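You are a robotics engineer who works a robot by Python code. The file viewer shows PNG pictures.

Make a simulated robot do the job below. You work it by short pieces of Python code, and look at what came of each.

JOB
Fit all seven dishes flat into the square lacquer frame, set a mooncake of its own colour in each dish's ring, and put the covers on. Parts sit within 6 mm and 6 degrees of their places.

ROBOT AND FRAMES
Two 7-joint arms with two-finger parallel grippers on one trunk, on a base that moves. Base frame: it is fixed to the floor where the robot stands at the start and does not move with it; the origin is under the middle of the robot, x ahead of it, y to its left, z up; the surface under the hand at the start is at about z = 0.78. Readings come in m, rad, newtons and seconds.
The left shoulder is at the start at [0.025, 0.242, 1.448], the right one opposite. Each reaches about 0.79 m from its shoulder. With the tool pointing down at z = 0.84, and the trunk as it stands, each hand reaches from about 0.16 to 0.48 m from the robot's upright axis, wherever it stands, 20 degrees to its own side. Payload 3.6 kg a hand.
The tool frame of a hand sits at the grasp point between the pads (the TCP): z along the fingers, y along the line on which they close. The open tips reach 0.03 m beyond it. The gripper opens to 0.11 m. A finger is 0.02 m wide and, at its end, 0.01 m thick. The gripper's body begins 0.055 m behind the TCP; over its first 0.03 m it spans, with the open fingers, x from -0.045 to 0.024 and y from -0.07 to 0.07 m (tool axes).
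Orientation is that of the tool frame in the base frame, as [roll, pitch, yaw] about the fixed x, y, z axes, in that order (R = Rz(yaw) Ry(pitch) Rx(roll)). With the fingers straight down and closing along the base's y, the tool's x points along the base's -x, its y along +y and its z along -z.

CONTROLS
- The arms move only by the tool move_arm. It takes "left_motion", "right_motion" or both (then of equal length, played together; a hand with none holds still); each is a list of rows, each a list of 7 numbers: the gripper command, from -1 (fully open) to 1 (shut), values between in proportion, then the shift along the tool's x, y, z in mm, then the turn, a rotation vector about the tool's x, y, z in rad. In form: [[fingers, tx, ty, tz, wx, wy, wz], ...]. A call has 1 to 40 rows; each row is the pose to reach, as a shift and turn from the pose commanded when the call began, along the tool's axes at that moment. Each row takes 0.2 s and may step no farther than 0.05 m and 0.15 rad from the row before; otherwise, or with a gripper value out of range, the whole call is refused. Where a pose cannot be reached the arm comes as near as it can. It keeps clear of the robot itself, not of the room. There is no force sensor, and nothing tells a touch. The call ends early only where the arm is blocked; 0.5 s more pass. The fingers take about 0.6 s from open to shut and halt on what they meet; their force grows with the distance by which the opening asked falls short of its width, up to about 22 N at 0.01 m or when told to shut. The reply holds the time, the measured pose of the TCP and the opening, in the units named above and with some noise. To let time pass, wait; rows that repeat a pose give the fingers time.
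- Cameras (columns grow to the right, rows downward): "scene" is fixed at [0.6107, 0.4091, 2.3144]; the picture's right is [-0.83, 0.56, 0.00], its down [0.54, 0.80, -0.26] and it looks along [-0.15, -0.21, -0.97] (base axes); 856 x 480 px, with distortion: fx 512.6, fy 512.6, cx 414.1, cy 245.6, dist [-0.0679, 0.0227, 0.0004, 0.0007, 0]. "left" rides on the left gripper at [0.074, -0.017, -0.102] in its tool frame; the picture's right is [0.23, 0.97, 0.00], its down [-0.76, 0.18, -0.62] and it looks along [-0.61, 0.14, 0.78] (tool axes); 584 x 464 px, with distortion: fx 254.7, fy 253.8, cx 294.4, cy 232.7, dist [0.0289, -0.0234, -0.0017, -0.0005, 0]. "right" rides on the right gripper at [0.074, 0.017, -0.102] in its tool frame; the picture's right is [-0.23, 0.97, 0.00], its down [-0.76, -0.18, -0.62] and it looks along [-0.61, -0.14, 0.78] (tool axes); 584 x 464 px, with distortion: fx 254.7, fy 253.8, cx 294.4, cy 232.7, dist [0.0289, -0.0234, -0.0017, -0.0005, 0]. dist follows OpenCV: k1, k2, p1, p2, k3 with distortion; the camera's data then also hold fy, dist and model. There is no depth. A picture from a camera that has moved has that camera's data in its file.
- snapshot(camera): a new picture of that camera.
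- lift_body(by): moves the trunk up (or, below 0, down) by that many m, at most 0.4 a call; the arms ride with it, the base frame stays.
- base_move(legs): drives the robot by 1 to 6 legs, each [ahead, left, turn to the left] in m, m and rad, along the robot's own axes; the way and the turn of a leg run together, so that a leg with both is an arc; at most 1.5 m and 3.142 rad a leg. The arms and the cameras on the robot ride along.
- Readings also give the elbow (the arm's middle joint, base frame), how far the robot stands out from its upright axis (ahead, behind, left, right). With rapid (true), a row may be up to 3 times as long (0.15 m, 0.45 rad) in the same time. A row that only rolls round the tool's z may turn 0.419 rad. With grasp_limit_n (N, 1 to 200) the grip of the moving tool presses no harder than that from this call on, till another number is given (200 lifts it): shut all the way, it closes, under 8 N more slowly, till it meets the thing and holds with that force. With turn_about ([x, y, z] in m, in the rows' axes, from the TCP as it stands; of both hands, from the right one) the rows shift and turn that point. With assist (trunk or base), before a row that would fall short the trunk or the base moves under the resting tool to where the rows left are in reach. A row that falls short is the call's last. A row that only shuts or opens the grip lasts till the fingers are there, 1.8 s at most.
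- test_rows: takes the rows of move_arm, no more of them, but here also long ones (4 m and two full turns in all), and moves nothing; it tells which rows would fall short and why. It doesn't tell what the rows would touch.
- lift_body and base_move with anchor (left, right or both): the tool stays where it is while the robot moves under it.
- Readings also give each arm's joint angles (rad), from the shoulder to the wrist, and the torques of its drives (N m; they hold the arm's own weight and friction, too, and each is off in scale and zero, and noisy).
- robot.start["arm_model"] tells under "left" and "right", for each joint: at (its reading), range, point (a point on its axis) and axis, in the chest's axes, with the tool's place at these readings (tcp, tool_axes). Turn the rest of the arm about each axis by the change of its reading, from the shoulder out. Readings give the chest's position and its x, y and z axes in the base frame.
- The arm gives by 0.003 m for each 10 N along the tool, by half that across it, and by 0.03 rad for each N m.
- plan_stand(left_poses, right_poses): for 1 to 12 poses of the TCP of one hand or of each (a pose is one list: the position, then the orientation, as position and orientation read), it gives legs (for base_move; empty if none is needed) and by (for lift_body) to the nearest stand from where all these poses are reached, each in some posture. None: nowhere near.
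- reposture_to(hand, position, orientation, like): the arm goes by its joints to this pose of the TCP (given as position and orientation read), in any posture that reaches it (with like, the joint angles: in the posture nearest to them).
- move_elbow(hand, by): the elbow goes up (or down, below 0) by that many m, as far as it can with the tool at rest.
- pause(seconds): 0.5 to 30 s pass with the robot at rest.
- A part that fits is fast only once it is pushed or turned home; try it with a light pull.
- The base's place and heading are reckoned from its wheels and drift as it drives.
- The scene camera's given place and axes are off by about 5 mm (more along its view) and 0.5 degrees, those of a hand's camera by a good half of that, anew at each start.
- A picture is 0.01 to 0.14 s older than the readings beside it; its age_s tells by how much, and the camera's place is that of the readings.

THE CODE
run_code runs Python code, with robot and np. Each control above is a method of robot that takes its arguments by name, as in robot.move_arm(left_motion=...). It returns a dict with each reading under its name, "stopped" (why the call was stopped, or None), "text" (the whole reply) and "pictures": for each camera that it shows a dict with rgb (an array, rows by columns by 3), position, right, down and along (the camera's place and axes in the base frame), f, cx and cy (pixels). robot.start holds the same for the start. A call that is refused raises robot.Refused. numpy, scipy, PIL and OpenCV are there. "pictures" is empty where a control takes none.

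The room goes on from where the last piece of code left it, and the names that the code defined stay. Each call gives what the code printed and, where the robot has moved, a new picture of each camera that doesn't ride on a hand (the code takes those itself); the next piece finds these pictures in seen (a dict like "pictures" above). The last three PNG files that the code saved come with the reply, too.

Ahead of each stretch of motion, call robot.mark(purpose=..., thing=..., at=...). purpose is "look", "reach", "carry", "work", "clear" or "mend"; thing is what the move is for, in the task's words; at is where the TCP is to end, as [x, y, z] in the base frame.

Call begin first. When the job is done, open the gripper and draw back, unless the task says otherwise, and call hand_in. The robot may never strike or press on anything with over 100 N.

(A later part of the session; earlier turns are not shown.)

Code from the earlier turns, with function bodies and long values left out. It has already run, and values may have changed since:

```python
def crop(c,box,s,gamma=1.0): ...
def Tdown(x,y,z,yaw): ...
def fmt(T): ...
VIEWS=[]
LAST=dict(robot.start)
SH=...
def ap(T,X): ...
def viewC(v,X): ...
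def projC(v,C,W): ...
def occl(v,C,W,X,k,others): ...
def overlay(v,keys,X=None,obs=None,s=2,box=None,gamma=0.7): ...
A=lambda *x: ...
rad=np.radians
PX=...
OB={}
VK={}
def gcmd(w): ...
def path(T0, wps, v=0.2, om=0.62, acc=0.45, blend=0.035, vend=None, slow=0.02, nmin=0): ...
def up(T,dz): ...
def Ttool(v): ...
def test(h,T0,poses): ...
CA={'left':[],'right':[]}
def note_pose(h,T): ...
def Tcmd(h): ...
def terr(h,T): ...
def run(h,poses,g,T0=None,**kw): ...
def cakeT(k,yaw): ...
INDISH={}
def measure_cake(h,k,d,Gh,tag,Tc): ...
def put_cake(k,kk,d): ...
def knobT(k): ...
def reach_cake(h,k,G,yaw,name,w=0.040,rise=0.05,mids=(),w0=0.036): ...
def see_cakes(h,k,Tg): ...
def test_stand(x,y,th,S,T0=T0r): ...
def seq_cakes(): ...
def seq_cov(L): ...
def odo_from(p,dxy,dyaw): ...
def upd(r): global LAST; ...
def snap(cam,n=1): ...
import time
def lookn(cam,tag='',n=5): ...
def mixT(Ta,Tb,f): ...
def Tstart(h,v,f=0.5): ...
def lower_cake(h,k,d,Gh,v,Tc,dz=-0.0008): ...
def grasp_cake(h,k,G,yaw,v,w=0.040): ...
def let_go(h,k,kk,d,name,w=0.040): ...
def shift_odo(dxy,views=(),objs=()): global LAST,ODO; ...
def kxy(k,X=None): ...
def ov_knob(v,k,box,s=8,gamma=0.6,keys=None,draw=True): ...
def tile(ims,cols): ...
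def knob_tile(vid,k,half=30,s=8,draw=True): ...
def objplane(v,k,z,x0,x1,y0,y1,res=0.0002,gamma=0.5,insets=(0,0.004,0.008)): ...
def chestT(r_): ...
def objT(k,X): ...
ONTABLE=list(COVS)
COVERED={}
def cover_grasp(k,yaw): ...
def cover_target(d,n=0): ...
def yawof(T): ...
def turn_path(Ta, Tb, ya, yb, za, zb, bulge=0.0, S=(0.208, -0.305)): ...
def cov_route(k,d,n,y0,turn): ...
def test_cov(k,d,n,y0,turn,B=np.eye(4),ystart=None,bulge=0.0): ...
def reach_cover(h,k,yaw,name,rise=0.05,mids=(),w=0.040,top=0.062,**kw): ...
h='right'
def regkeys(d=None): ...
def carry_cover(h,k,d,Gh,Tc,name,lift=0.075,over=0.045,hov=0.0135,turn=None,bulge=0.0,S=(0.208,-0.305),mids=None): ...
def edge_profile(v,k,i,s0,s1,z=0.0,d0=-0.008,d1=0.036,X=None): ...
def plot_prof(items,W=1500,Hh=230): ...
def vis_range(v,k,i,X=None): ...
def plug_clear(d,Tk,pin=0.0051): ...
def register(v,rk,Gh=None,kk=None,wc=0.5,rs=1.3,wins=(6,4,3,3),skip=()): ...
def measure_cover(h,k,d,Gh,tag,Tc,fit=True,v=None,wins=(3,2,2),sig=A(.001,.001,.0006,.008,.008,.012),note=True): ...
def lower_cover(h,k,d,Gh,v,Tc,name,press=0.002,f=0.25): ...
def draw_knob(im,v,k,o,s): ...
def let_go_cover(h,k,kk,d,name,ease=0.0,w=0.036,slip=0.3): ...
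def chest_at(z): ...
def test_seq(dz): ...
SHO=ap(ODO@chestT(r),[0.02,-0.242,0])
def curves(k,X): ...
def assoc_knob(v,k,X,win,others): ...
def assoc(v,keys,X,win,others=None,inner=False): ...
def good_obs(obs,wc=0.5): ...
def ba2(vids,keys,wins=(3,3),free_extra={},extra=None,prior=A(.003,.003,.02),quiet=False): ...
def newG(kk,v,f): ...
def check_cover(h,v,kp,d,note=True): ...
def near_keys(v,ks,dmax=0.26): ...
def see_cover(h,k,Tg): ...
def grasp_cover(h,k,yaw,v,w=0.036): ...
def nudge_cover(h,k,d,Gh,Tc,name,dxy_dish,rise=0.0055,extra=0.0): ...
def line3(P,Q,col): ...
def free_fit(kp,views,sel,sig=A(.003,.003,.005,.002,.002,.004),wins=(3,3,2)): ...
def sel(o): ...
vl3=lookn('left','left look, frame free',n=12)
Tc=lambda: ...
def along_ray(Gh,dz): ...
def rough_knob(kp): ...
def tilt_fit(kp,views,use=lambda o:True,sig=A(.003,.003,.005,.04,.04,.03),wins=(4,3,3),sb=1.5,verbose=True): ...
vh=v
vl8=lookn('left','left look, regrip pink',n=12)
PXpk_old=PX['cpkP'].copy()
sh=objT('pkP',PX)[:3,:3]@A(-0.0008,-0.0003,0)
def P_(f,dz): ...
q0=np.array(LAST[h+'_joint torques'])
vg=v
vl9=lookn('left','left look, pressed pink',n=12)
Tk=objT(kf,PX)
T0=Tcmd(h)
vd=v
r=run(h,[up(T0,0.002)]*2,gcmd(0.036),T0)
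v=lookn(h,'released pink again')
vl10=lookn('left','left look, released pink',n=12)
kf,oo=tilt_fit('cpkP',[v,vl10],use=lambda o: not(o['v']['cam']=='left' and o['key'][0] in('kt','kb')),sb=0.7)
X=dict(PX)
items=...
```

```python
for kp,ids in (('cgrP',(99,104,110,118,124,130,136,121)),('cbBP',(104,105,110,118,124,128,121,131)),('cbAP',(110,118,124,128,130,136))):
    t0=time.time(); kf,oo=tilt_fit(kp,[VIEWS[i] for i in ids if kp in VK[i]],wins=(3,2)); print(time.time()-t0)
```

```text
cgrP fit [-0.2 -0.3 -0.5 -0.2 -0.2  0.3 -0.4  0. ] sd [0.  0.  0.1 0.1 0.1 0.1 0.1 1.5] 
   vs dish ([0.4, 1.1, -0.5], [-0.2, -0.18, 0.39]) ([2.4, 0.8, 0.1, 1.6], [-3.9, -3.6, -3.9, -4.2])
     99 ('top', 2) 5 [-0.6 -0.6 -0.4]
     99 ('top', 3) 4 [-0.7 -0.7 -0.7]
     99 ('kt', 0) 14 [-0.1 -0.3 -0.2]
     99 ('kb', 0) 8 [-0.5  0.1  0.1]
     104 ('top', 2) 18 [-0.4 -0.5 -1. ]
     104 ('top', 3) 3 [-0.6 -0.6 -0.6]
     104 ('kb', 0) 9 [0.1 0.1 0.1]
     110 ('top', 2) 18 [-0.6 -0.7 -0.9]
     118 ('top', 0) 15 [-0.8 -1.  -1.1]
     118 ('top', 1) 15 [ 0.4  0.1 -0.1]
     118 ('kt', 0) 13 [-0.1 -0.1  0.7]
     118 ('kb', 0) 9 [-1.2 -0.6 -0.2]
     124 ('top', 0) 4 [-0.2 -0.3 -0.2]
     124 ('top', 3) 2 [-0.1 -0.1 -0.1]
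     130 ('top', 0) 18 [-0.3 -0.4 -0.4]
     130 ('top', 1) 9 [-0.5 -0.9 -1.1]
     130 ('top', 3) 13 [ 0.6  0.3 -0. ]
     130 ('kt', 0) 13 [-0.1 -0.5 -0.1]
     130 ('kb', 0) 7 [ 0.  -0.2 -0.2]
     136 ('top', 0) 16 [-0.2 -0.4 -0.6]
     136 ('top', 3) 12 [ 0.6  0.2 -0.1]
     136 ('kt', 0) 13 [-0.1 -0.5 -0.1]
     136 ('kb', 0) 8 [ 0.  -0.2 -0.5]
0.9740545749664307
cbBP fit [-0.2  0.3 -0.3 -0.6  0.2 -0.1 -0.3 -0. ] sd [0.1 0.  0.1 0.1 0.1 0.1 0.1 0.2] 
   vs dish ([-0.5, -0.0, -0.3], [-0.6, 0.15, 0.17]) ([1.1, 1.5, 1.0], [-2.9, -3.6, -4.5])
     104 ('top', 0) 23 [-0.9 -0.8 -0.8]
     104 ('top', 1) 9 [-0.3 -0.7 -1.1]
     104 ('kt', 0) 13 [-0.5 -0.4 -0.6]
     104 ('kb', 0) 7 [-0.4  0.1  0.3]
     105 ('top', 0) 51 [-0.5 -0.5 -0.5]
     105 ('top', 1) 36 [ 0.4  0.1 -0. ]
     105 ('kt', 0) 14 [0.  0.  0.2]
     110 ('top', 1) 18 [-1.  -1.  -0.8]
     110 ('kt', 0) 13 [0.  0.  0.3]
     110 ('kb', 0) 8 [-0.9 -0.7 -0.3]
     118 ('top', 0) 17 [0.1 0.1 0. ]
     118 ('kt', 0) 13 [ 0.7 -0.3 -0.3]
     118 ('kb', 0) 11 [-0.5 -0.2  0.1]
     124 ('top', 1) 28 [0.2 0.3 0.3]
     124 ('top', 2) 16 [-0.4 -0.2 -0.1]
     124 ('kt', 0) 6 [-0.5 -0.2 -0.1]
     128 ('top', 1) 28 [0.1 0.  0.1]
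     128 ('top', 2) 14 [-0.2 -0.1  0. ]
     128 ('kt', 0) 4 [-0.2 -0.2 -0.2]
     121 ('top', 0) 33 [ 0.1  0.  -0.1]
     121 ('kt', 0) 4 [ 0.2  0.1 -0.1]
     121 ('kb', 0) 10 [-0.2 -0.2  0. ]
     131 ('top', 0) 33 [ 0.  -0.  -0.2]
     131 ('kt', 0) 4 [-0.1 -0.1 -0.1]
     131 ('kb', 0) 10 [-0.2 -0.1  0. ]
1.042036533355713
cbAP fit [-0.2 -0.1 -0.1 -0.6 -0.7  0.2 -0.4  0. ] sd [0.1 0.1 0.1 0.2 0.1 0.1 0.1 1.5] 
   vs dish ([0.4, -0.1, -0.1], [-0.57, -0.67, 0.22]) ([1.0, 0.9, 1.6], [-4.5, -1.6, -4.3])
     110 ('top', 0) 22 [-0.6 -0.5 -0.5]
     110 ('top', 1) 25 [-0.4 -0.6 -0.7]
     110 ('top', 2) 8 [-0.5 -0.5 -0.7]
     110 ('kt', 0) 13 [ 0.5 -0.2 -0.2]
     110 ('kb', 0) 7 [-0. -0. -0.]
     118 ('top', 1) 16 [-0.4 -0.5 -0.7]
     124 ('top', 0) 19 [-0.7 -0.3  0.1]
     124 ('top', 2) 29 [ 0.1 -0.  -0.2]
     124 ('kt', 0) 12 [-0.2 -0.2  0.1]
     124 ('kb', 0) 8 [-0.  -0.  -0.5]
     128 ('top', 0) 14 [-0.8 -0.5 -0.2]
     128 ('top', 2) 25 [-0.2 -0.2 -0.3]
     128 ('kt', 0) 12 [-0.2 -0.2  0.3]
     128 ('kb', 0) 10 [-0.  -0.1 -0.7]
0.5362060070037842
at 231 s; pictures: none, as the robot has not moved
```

```python
Vb=ap(objT('cbAP',PX),np.c_[SH[OB['cbAP']['shape']]*PX['a'][0],np.full(3,0.006)]); print(Vb)
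for w in VIEWS[108:]:
    C=viewC(w,PX); uv=projC(w,C,Vb); 
    if w['cam']!='scene': print(w['id'],w['cam'],np.round(uv).tolist(),(~occl(w,C,Vb,PX,'cbAP',[])).tolist())
tile([crop(VIEWS[111],(0,0,584,464),1,0.7).resize((876,696)),crop(VIEWS[112],(0,0,584,464),1,0.7).resize((876,696)),crop(VIEWS[110],(0,0,584,464),1,0.7).resize((876,696)),crop(VIEWS[109],(0,0,584,464),1,0.7).resize((876,696))],2).save('a.png')
```

```text
[[ 0.29022088 -0.20014049  0.82345758]
 [ 0.55468807 -0.1636059   0.82345758]
 [ 0.40418718 -0.0496396   0.82345758]]
108 right [[385.0, 296.0], [-1000.0, -1000.0], [185.0, 204.0]] [False, True, True]
109 right [[390.0, 307.0], [-1000.0, -1000.0], [181.0, 214.0]] [False, True, True]
110 right [[390.0, 310.0], [-1000.0, -1000.0], [179.0, 219.0]] [False, True, True]
111 right [[396.0, 409.0], [254.0, 332.0], [260.0, 407.0]] [False, False, False]
112 right [[401.0, 434.0], [248.0, 363.0], [257.0, 431.0]] [False, False, False]
113 right [[-1000.0, -1000.0], [-62.0, 265.0], [112.0, 224.0]] [True, True, True]
114 right [[-1000.0, -1000.0], [-68.0, 272.0], [107.0, 232.0]] [True, True, True]
115 right [[-1000.0, -1000.0], [-68.0, 270.0], [107.0, 230.0]] [True, True, True]
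116 left [[-1000.0, -1000.0], [-52.0, 154.0], [1.0, 91.0]] [True, True, True]
117 left [[-1000.0, -1000.0], [-52.0, 154.0], [1.0, 91.0]] [True, True, True]
118 right [[-1000.0, -1000.0], [-69.0, 270.0], [106.0, 231.0]] [True, True, True]
119 left [[-1000.0, -1000.0], [-52.0, 154.0], [1.0, 91.0]] [True, True, True]
120 right [[370.0, 323.0], [133.0, 370.0], [287.0, 397.0]] [False, False, False]
121 left [[-1000.0, -1000.0], [-52.0, 154.0], [1.0, 91.0]] [True, True, True]
122 right [[370.0, 323.0], [133.0, 369.0], [287.0, 397.0]] [False, False, False]
123 right [[375.0, 353.0], [112.0, 400.0], [283.0, 423.0]] [False, False, False]
124 right [[527.0, 275.0], [-1000.0, -1000.0], [355.0, 168.0]] [True, True, True]
125 left [[-1000.0, -1000.0], [-52.0, 154.0], [1.0, 91.0]] [True, True, True]
126 right [[537.0, 284.0], [-1000.0, -1000.0], [359.0, 175.0]] [True, True, True]
127 left [[-1000.0, -1000.0], [-52.0, 155.0], [1.0, 91.0]] [True, True, True]
128 right [[536.0, 283.0], [-1000.0, -1000.0], [359.0, 175.0]] [True, True, True]
129 left [[-1000.0, -1000.0], [-52.0, 155.0], [1.0, 91.0]] [True, True, True]
130 right [[649.0, 159.0], [-1000.0, -1000.0], [477.0, -74.0]] [True, True, True]
131 left [[-1000.0, -1000.0], [-52.0, 154.0], [1.0, 91.0]] [True, True, True]
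132 right [[665.0, 168.0], [-1000.0, -1000.0], [492.0, -87.0]] [True, True, True]
133 left [[-1000.0, -1000.0], [-52.0, 154.0], [1.0, 91.0]] [True, True, True]
134 right [[667.0, 170.0], [-1000.0, -1000.0], [494.0, -87.0]] [True, True, True]
135 left [[-1000.0, -1000.0], [-52.0, 154.0], [1.0, 91.0]] [True, True, True]
136 right [[666.0, 168.0], [-1000.0, -1000.0], [492.0, -89.0]] [True, True, True]
137 left [[-1000.0, -1000.0], [-52.0, 154.0], [1.0, 91.0]] [True, True, True]
at 231 s; pictures: a.png
```

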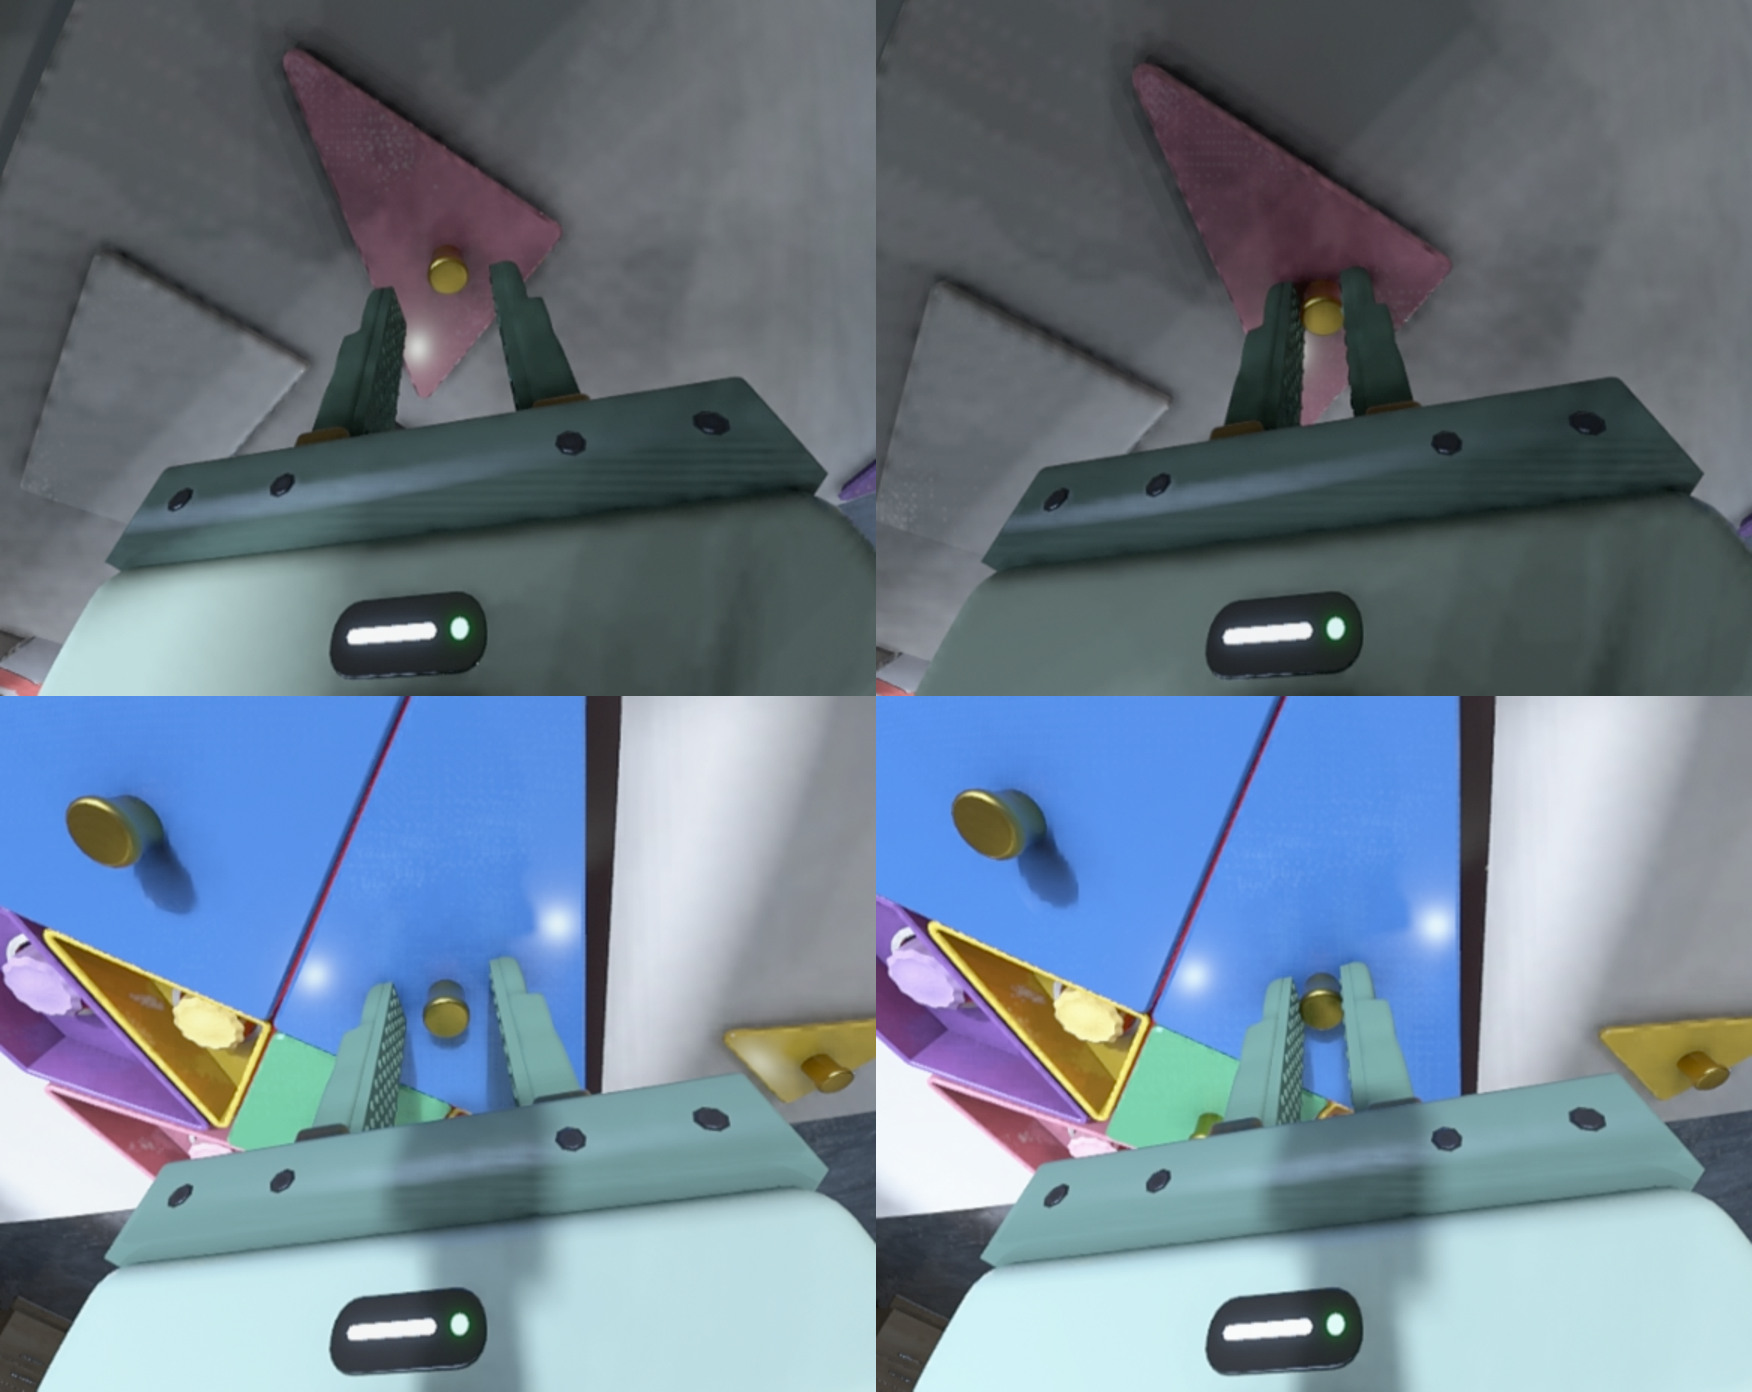

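```python
items=[]
for vid,rs_ in ((110,[(0.36,0.46),(0.55,0.65),(0.82,0.92)]),(128,[(0.54,0.62),(0.68,0.76),(0.84,0.92)]),(118,[(0.52,0.6),(0.68,0.76),(0.84,0.92)])):
    for s0,s1 in rs_:
        items.append(('%d s %.2f'%(vid,(s0+s1)/2),edge_profile(VIEWS[vid],'cbAP',1,s0,s1,z=0.0075,d0=-0.010,d1=0.008)))
plot_prof(items,W=1200,Hh=200).save('a.png')
```

```text
at 231 s; pictures: a.png
```

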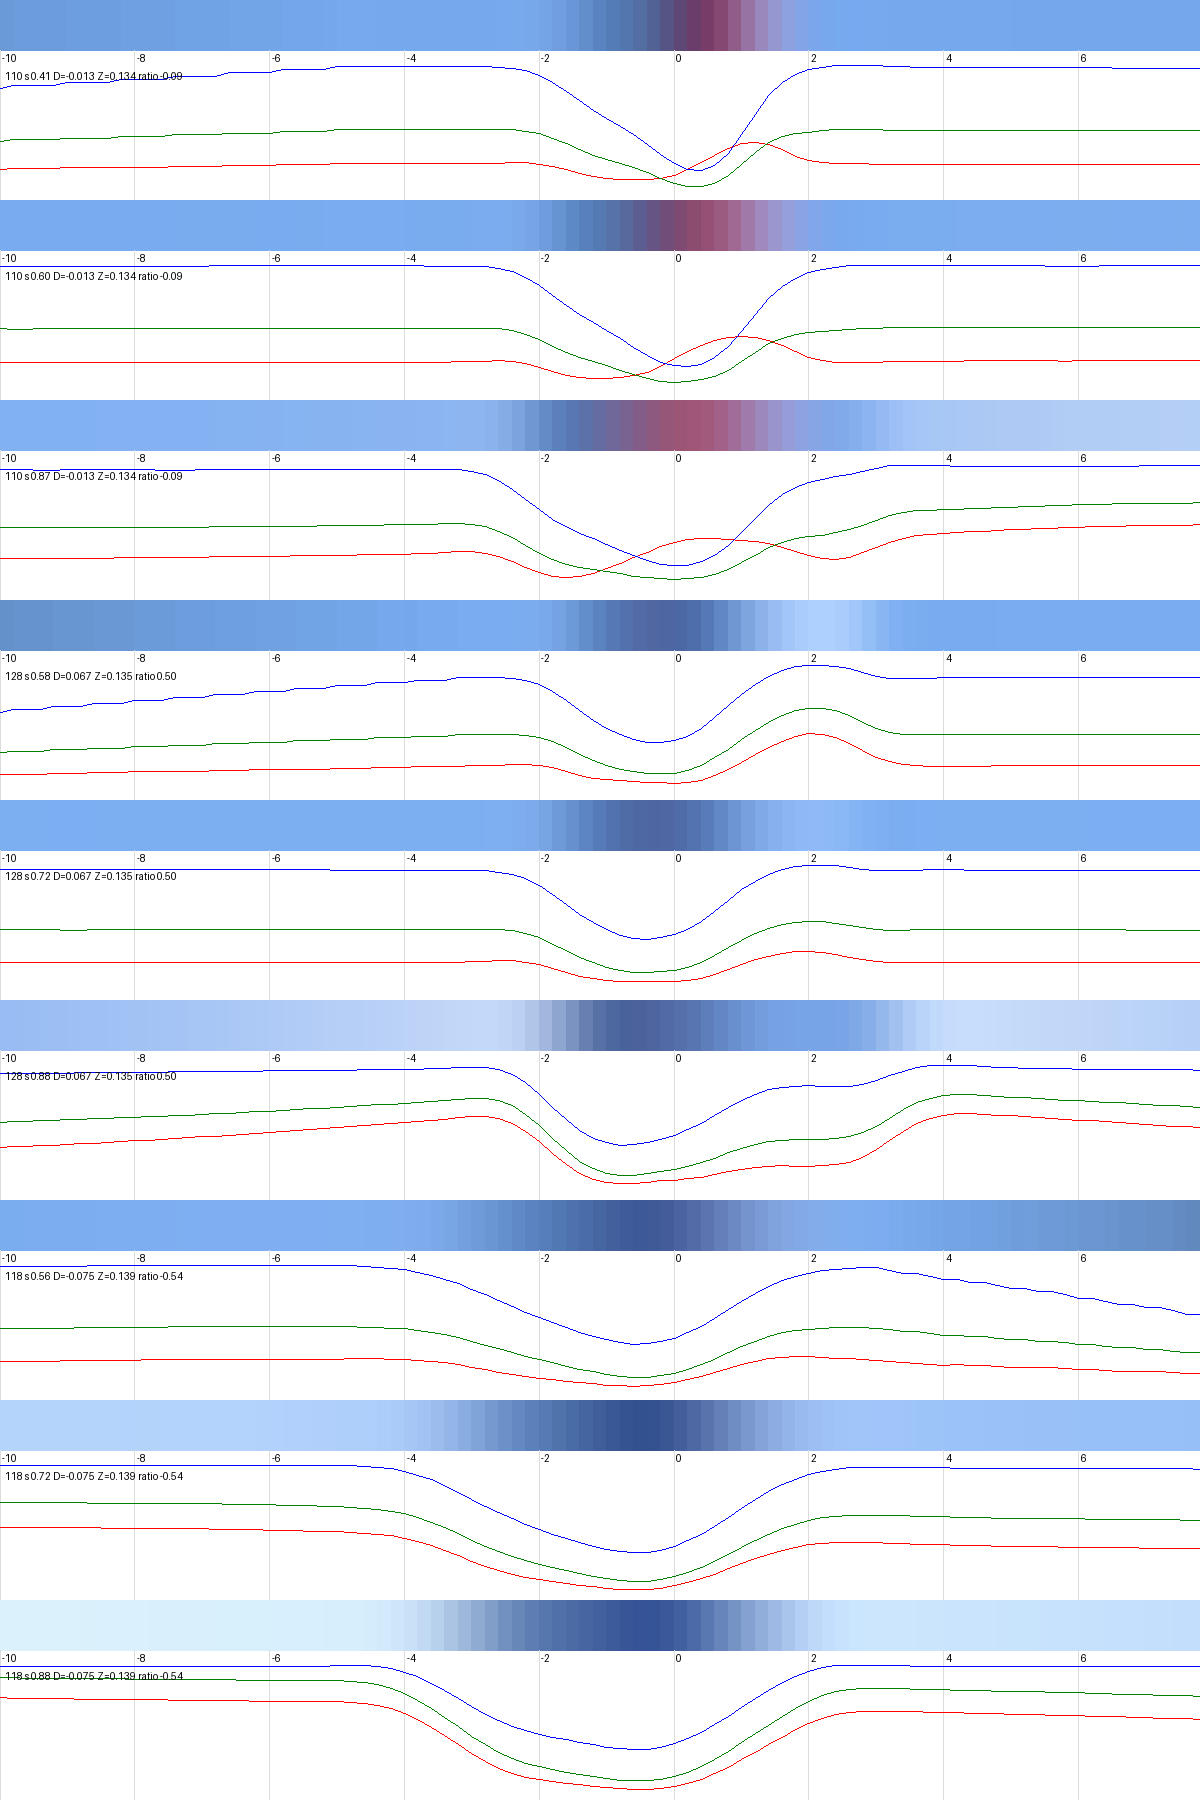

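```python
k='cpu'; d='pu'; name='purple cover'
Tg,Tp,e=cov_route(k,d,1,278,93); print(fmt(Tg),fmt(Tp),e)
T0=Tcmd(h); Tm=Tdown(0.430,-0.257,0.902,rad(280))
pl=path(T0,[up(T0,0.04),Tm],v=0.23,blend=0.022); tt=test(h,T0,pl); print(len(pl),tt)
pl2=path(Tm,[up(Tg,0.062),up(Tg,0.027)],v=0.23,blend=0.026)
pl3=path(Tg,[up(Tg,0.08),turn_path(Tg,Tp,rad(278),rad(371),Tg[2,3]+0.08,Tp[2,3]+0.043,0.03,SHO[:2]),up(Tp,0.043),Tp],v=0.3,blend=0.022)
print(test(h,T0,pl[::2]+[pl[-1]]+pl2[1::2]+[Tg]+pl3[::2]+[Tp]))
assert 'every' in tt
robot.mark(purpose='reach',thing=name,at=Tg[:3,3].tolist())
r=run(h,pl,gcmd(0.036),T0)
v=lookn(h,'on the way, blue edge',n=8); VK[v['id']]=regkeys()+[c for j,c in INDISH.items() if j not in COVERED]+ONTABLE
obs,sd=register(v,regkeys(),None,None,0.5,1.2); note_pose(h,Ttool(v)); print(fmt(Ttool(v)),(PX['view%d'%v['id']]*1000).round(1))
crop(v,(0,0,584,330),3,0.7).save('grip.png')
items=[('hyp s %.2f'%((s0+s1)/2),edge_profile(v,'cbAP',0,s0,s1,z=0.0034,d0=-0.008,d1=0.012)) for s0,s1 in [(0.06,0.14),(0.16,0.26),(0.74,0.84),(0.86,0.94)]]
plot_prof(items,W=1200,Hh=200).save('a.png')
vl11=lookn('left','left look, frame free 2',n=12); VK[vl11['id']]=regkeys()
```

```text
([333.9, -507.7, 822.9], [180.0, 0.0, -82.0]) ([423.1, 54.7, 860.7], [180.0, 0.0, 11.01]) 0.014140758242263018
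16 every row is in reach
every row is in reach
t 234.3 stopped None ([429.3, -256.3, 903.5], [-179.97, -0.17, -80.09]) w 0.0358 q [1.43, 1.08, -2.02, 2.12, 1.47, -1.3, 0.18] elbow [0.401, -0.51, 1.236] chest [0.0463, -0.109, 1.2862]
    ["right joints allow a turn about the tool's z of: [2.793, -3.142]"]
([430.6, -258.2, 903.8], [-179.96, -0.21, -80.32]) [-0.4 -0.7  0.2  0.3  0.2 -0.1]
at 234 s; pictures: scene, grip.png, a.png
```

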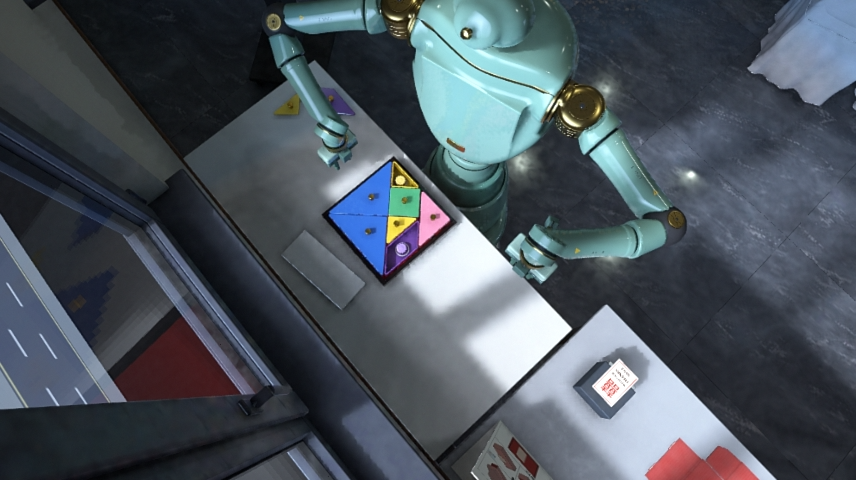

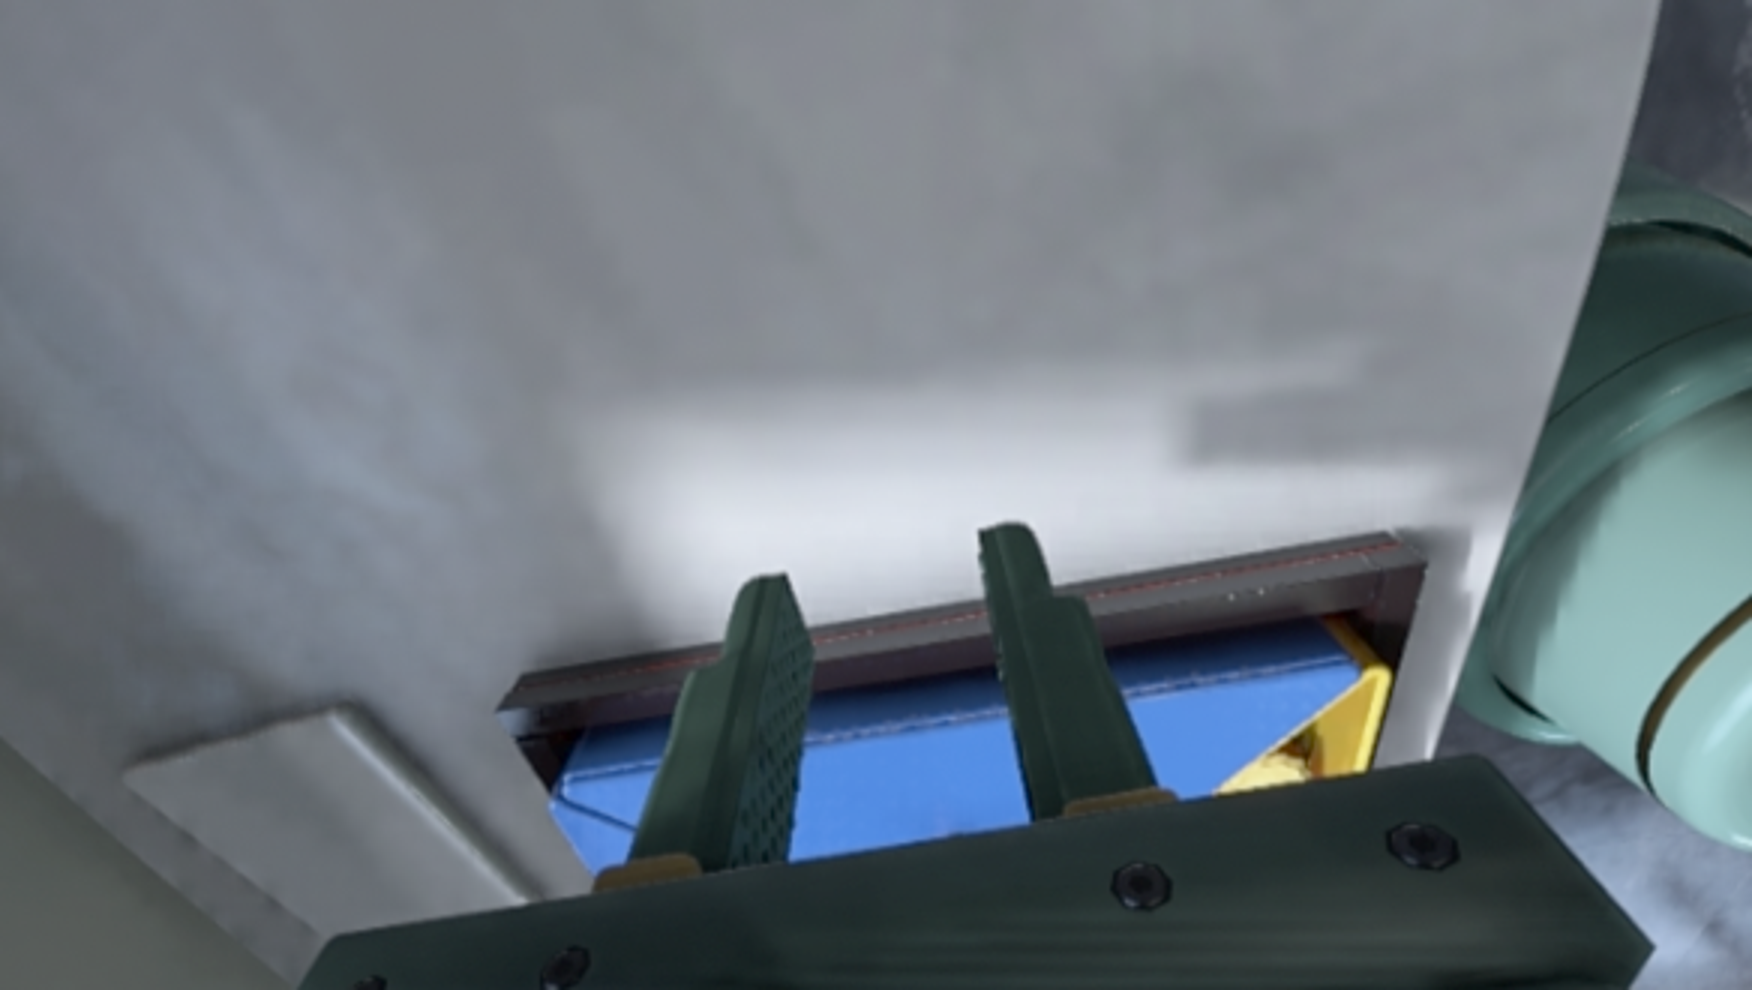

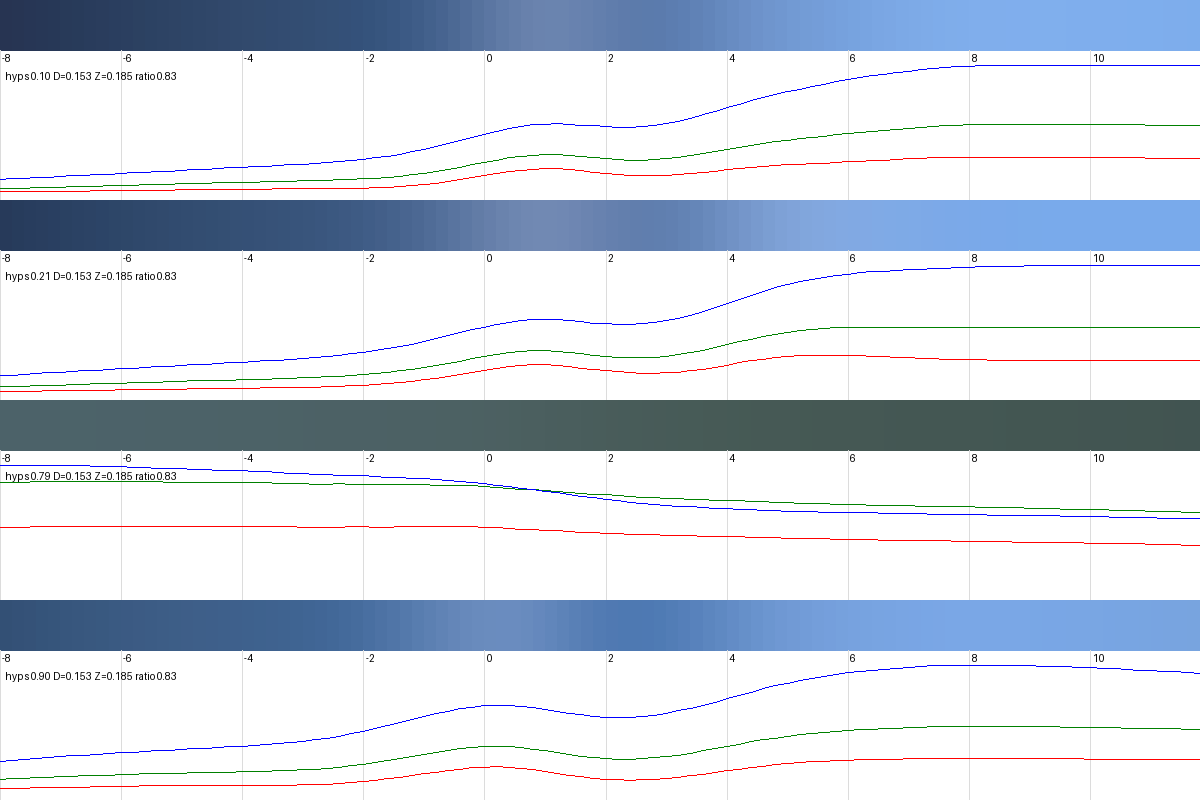

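```python
vway=v
tile([crop(v,(160,220,240,300),11,0.7),crop(v,(390,170,470,250),11,0.7)],2).save('a.png')
obs,sd=register(vl11,['F','puP','cbBP','cpkP'],None,None,0.7,3.0)
crop(vl11,(0,0,140,200),9,0.7).save('b.png')
kf2,oo2=tilt_fit('cyAP',[VIEWS[128],VIEWS[130],VIEWS[136],vl11])
items=[('y2 hyp s %.2f'%((s0+s1)/2),edge_profile(vl11,'cyAP',0,s0,s1,z=0.0034,d0=-0.008,d1=0.012)) for s0,s1 in [(0.1,0.3),(0.4,0.6),(0.7,0.9)]]
plot_prof(items,W=1200,Hh=200).save('c.png')
```

```text
cyAP fit [ 0.   0.4 -0.5 -0.6  0.9 -0.6 -0.3  0. ] sd [0.2 0.2 0.3 0.7 0.5 0.3 0.3 0.2] 
   vs dish ([-0.4, 0.1, -0.5], [-0.58, 0.95, -0.66]) ([1.0, 1.4, 0.6], [-2.8, -4.6, -4.3])
     128 ('top', 0) 10 [-0.3 -0.3 -0.3]
     128 ('top', 1) 12 [-0.9 -0.8 -0.8]
     128 ('kt', 0) 14 [-0.7 -0.7 -0.8]
     128 ('kb', 0) 8 [-0.7 -0.2 -0.2]
     130 ('top', 1) 12 [-0.3 -0.2 -0.1]
     136 ('top', 1) 11 [-0.2 -0.1  0. ]
     139 ('top', 1) 17 [-0.2  0.   0.2]
     139 ('top', 2) 15 [-0.5  0.   0.3]
     139 ('kt', 0) 6 [0.2 0.2 0.3]
     139 ('kb', 0) 9 [-0.  -0.3 -0.5]
at 234 s; pictures: a.png, b.png, c.png
```

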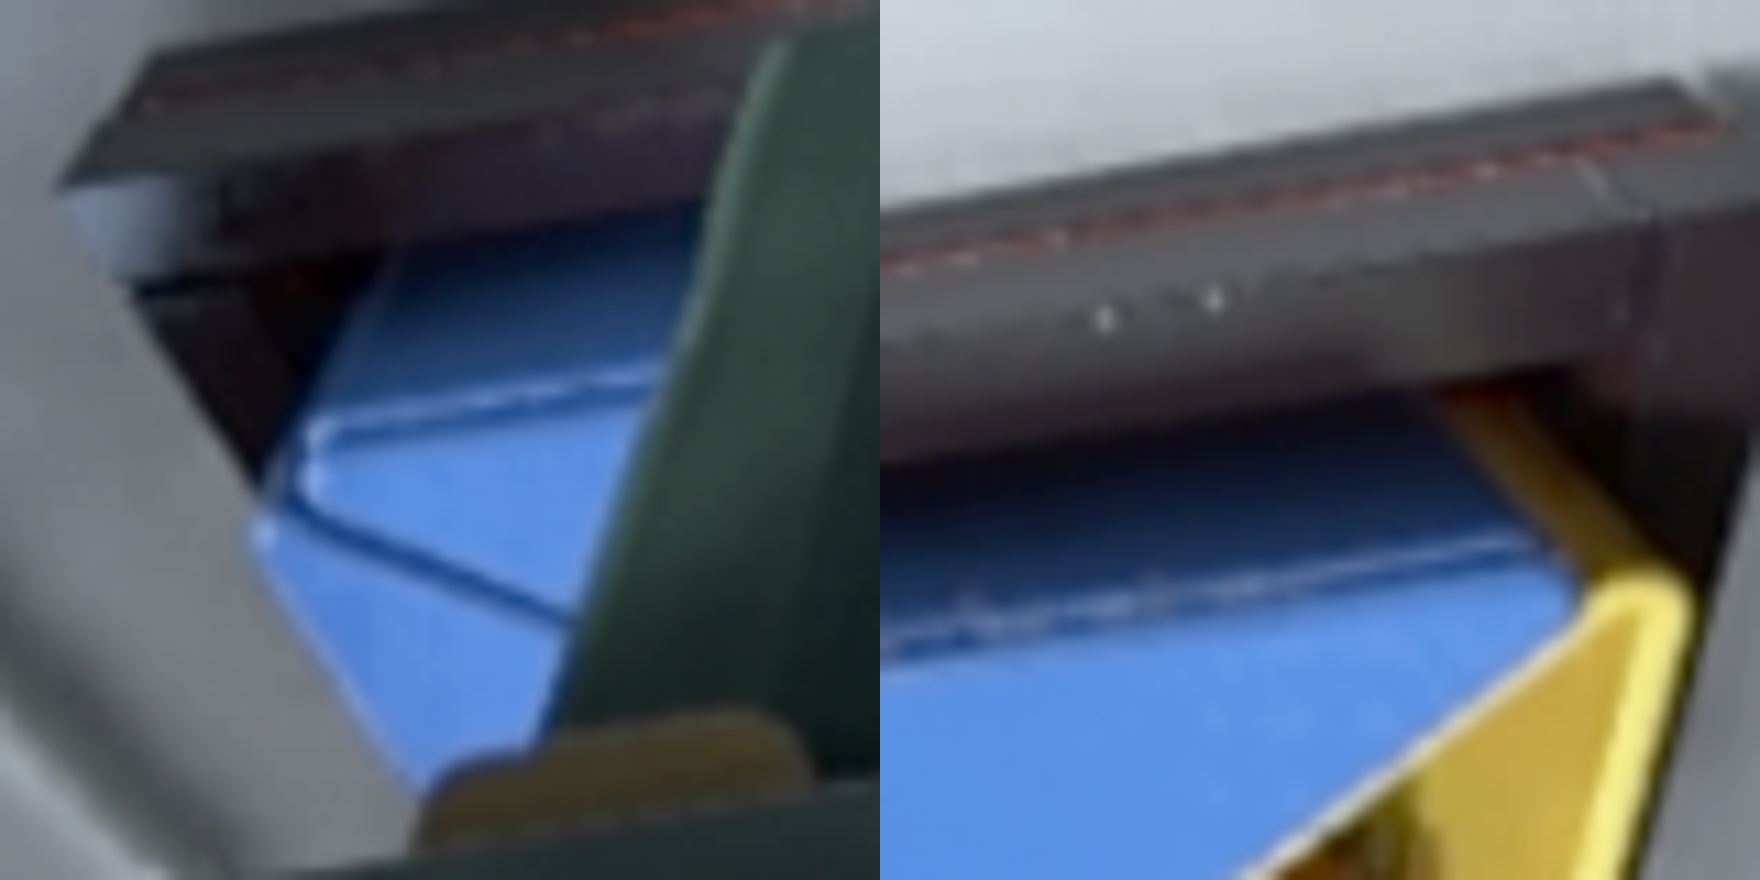

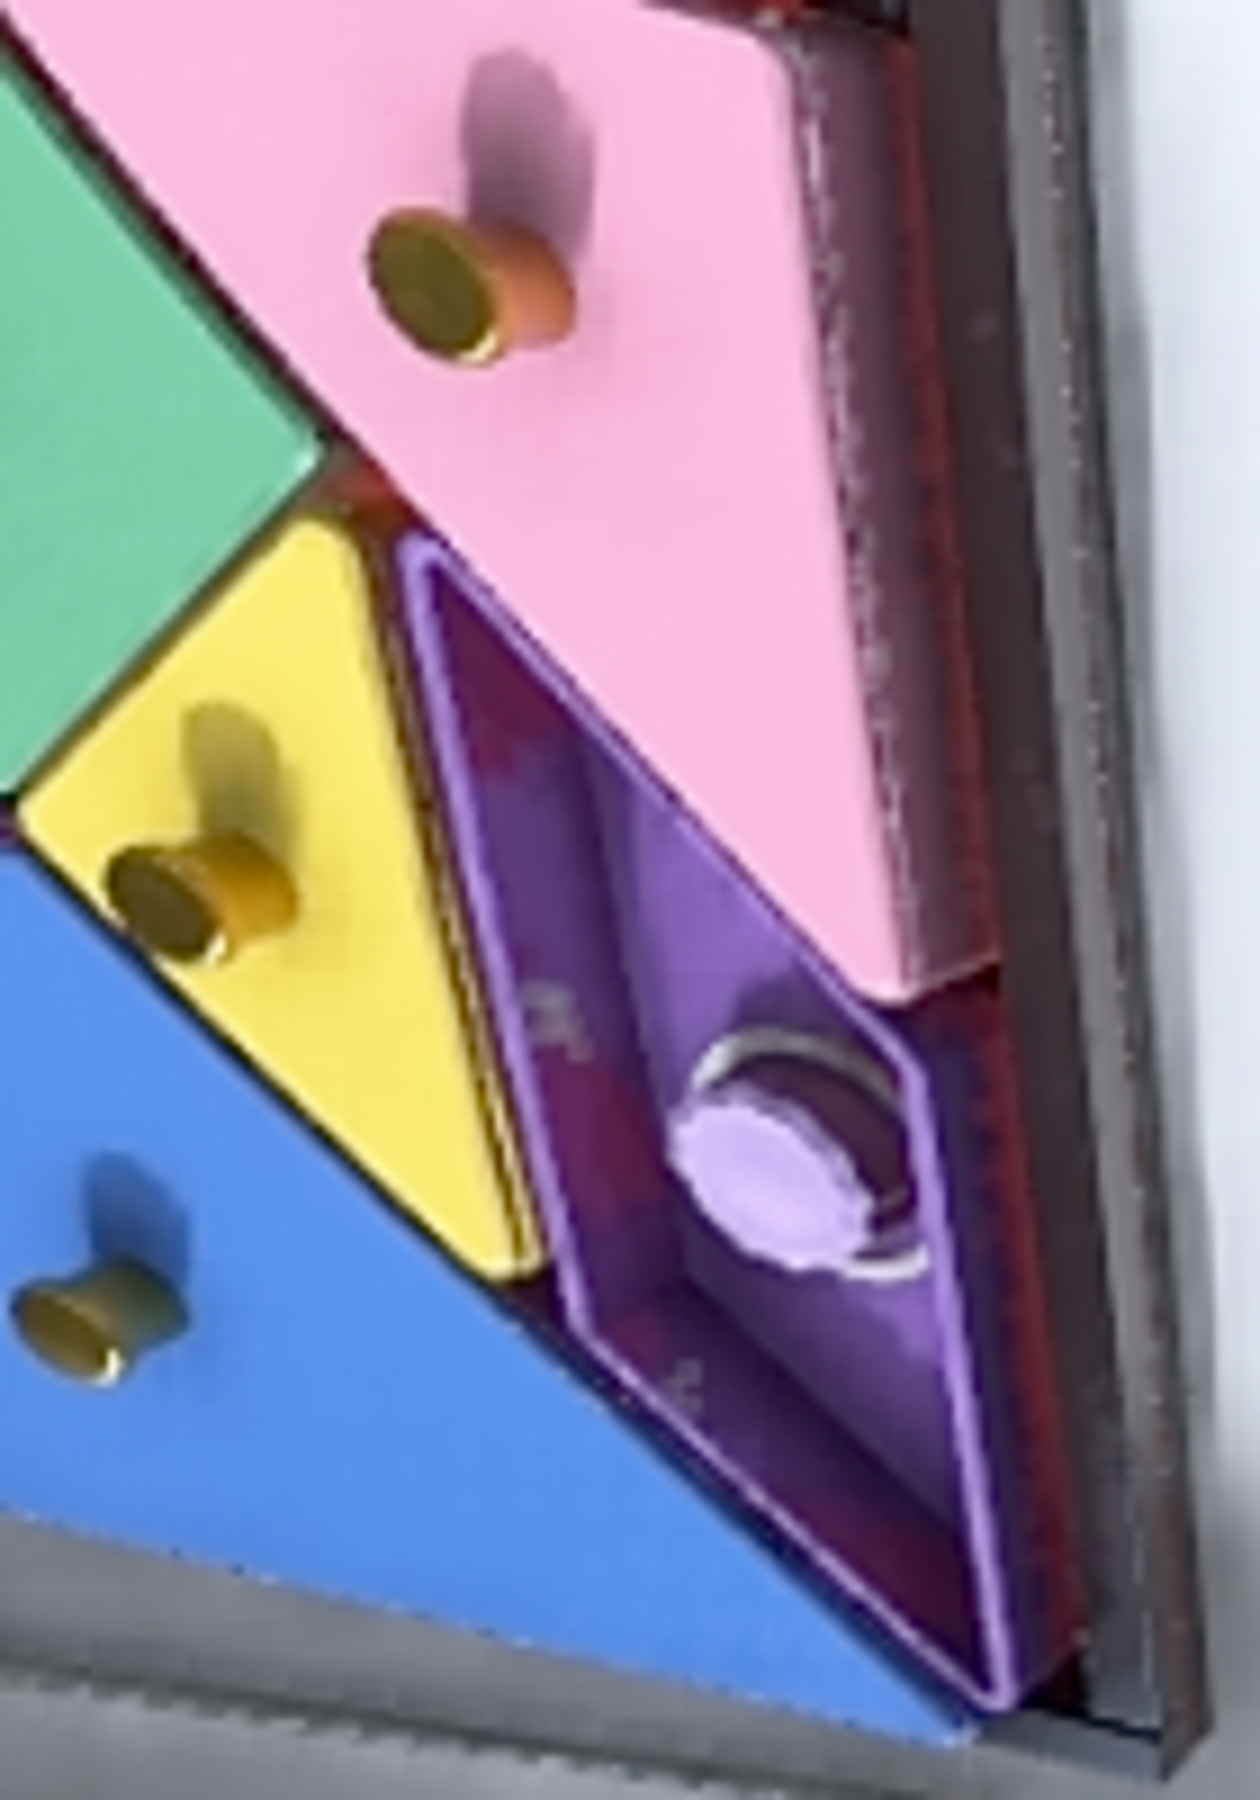

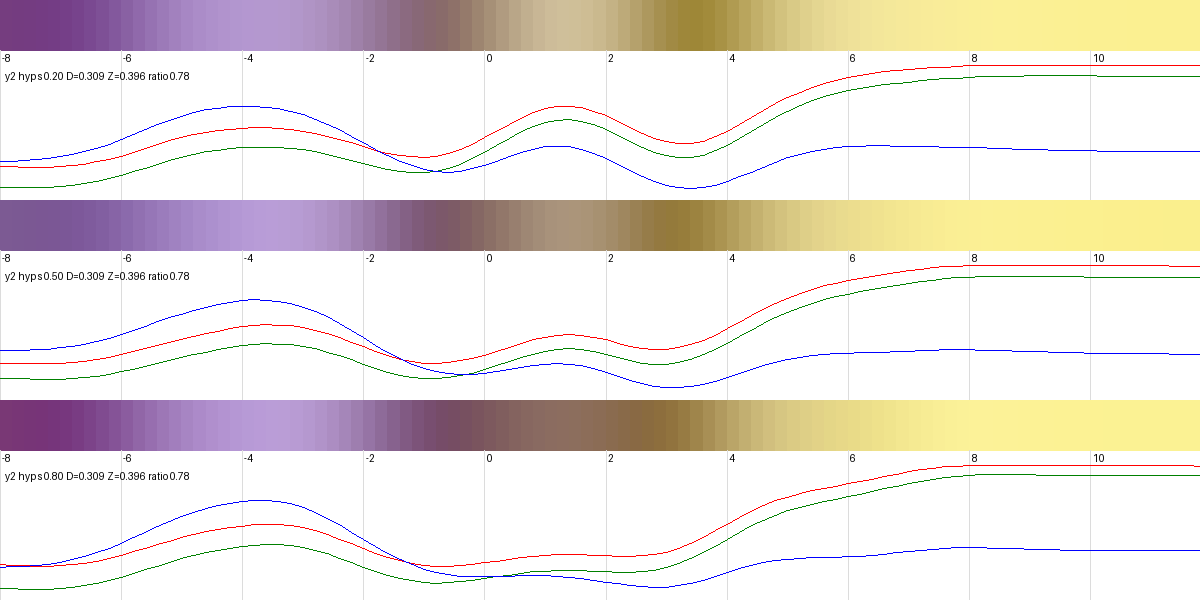

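```python
PX['cyAP']=A(*objT(kf2,PX)[:2,3],yawof(objT(kf2,PX))+rad(0.3))
yaw=rad(278)
v=reach_cover(h,k,yaw,name,rise=0,w=0.036,top=0.062)
```

```text
9 every row is in reach
t 236.5 stopped None ([331.9, -506.8, 849.6], [-179.79, 0.23, -82.1]) w 0.0358 q [1.17, 1.74, -2.2, 2.07, 1.08, -0.71, -0.49] elbow [0.235, -0.63, 1.284] chest [0.0442, -0.1092, 1.2892]
    ["right joints allow a turn about the tool's z of: [3.491, -2.618]"]
140 ([333.4, -505.6, 847.4], [-179.67, 0.22, -82.27]) ([333.9, -507.7, 822.9], [180.0, 0.0, -82.0]) moved [-2.1 -2.1  0.2] n 130 med 0.17 [('bot', 1), ('kb', 0), ('kt', 0), ('top', 0), ('top', 2), ('top', 3)] [-2.2 -0.7  3.9 -1.5 -1.2 -0.9]
at 236 s; pictures: scene, right.png
```

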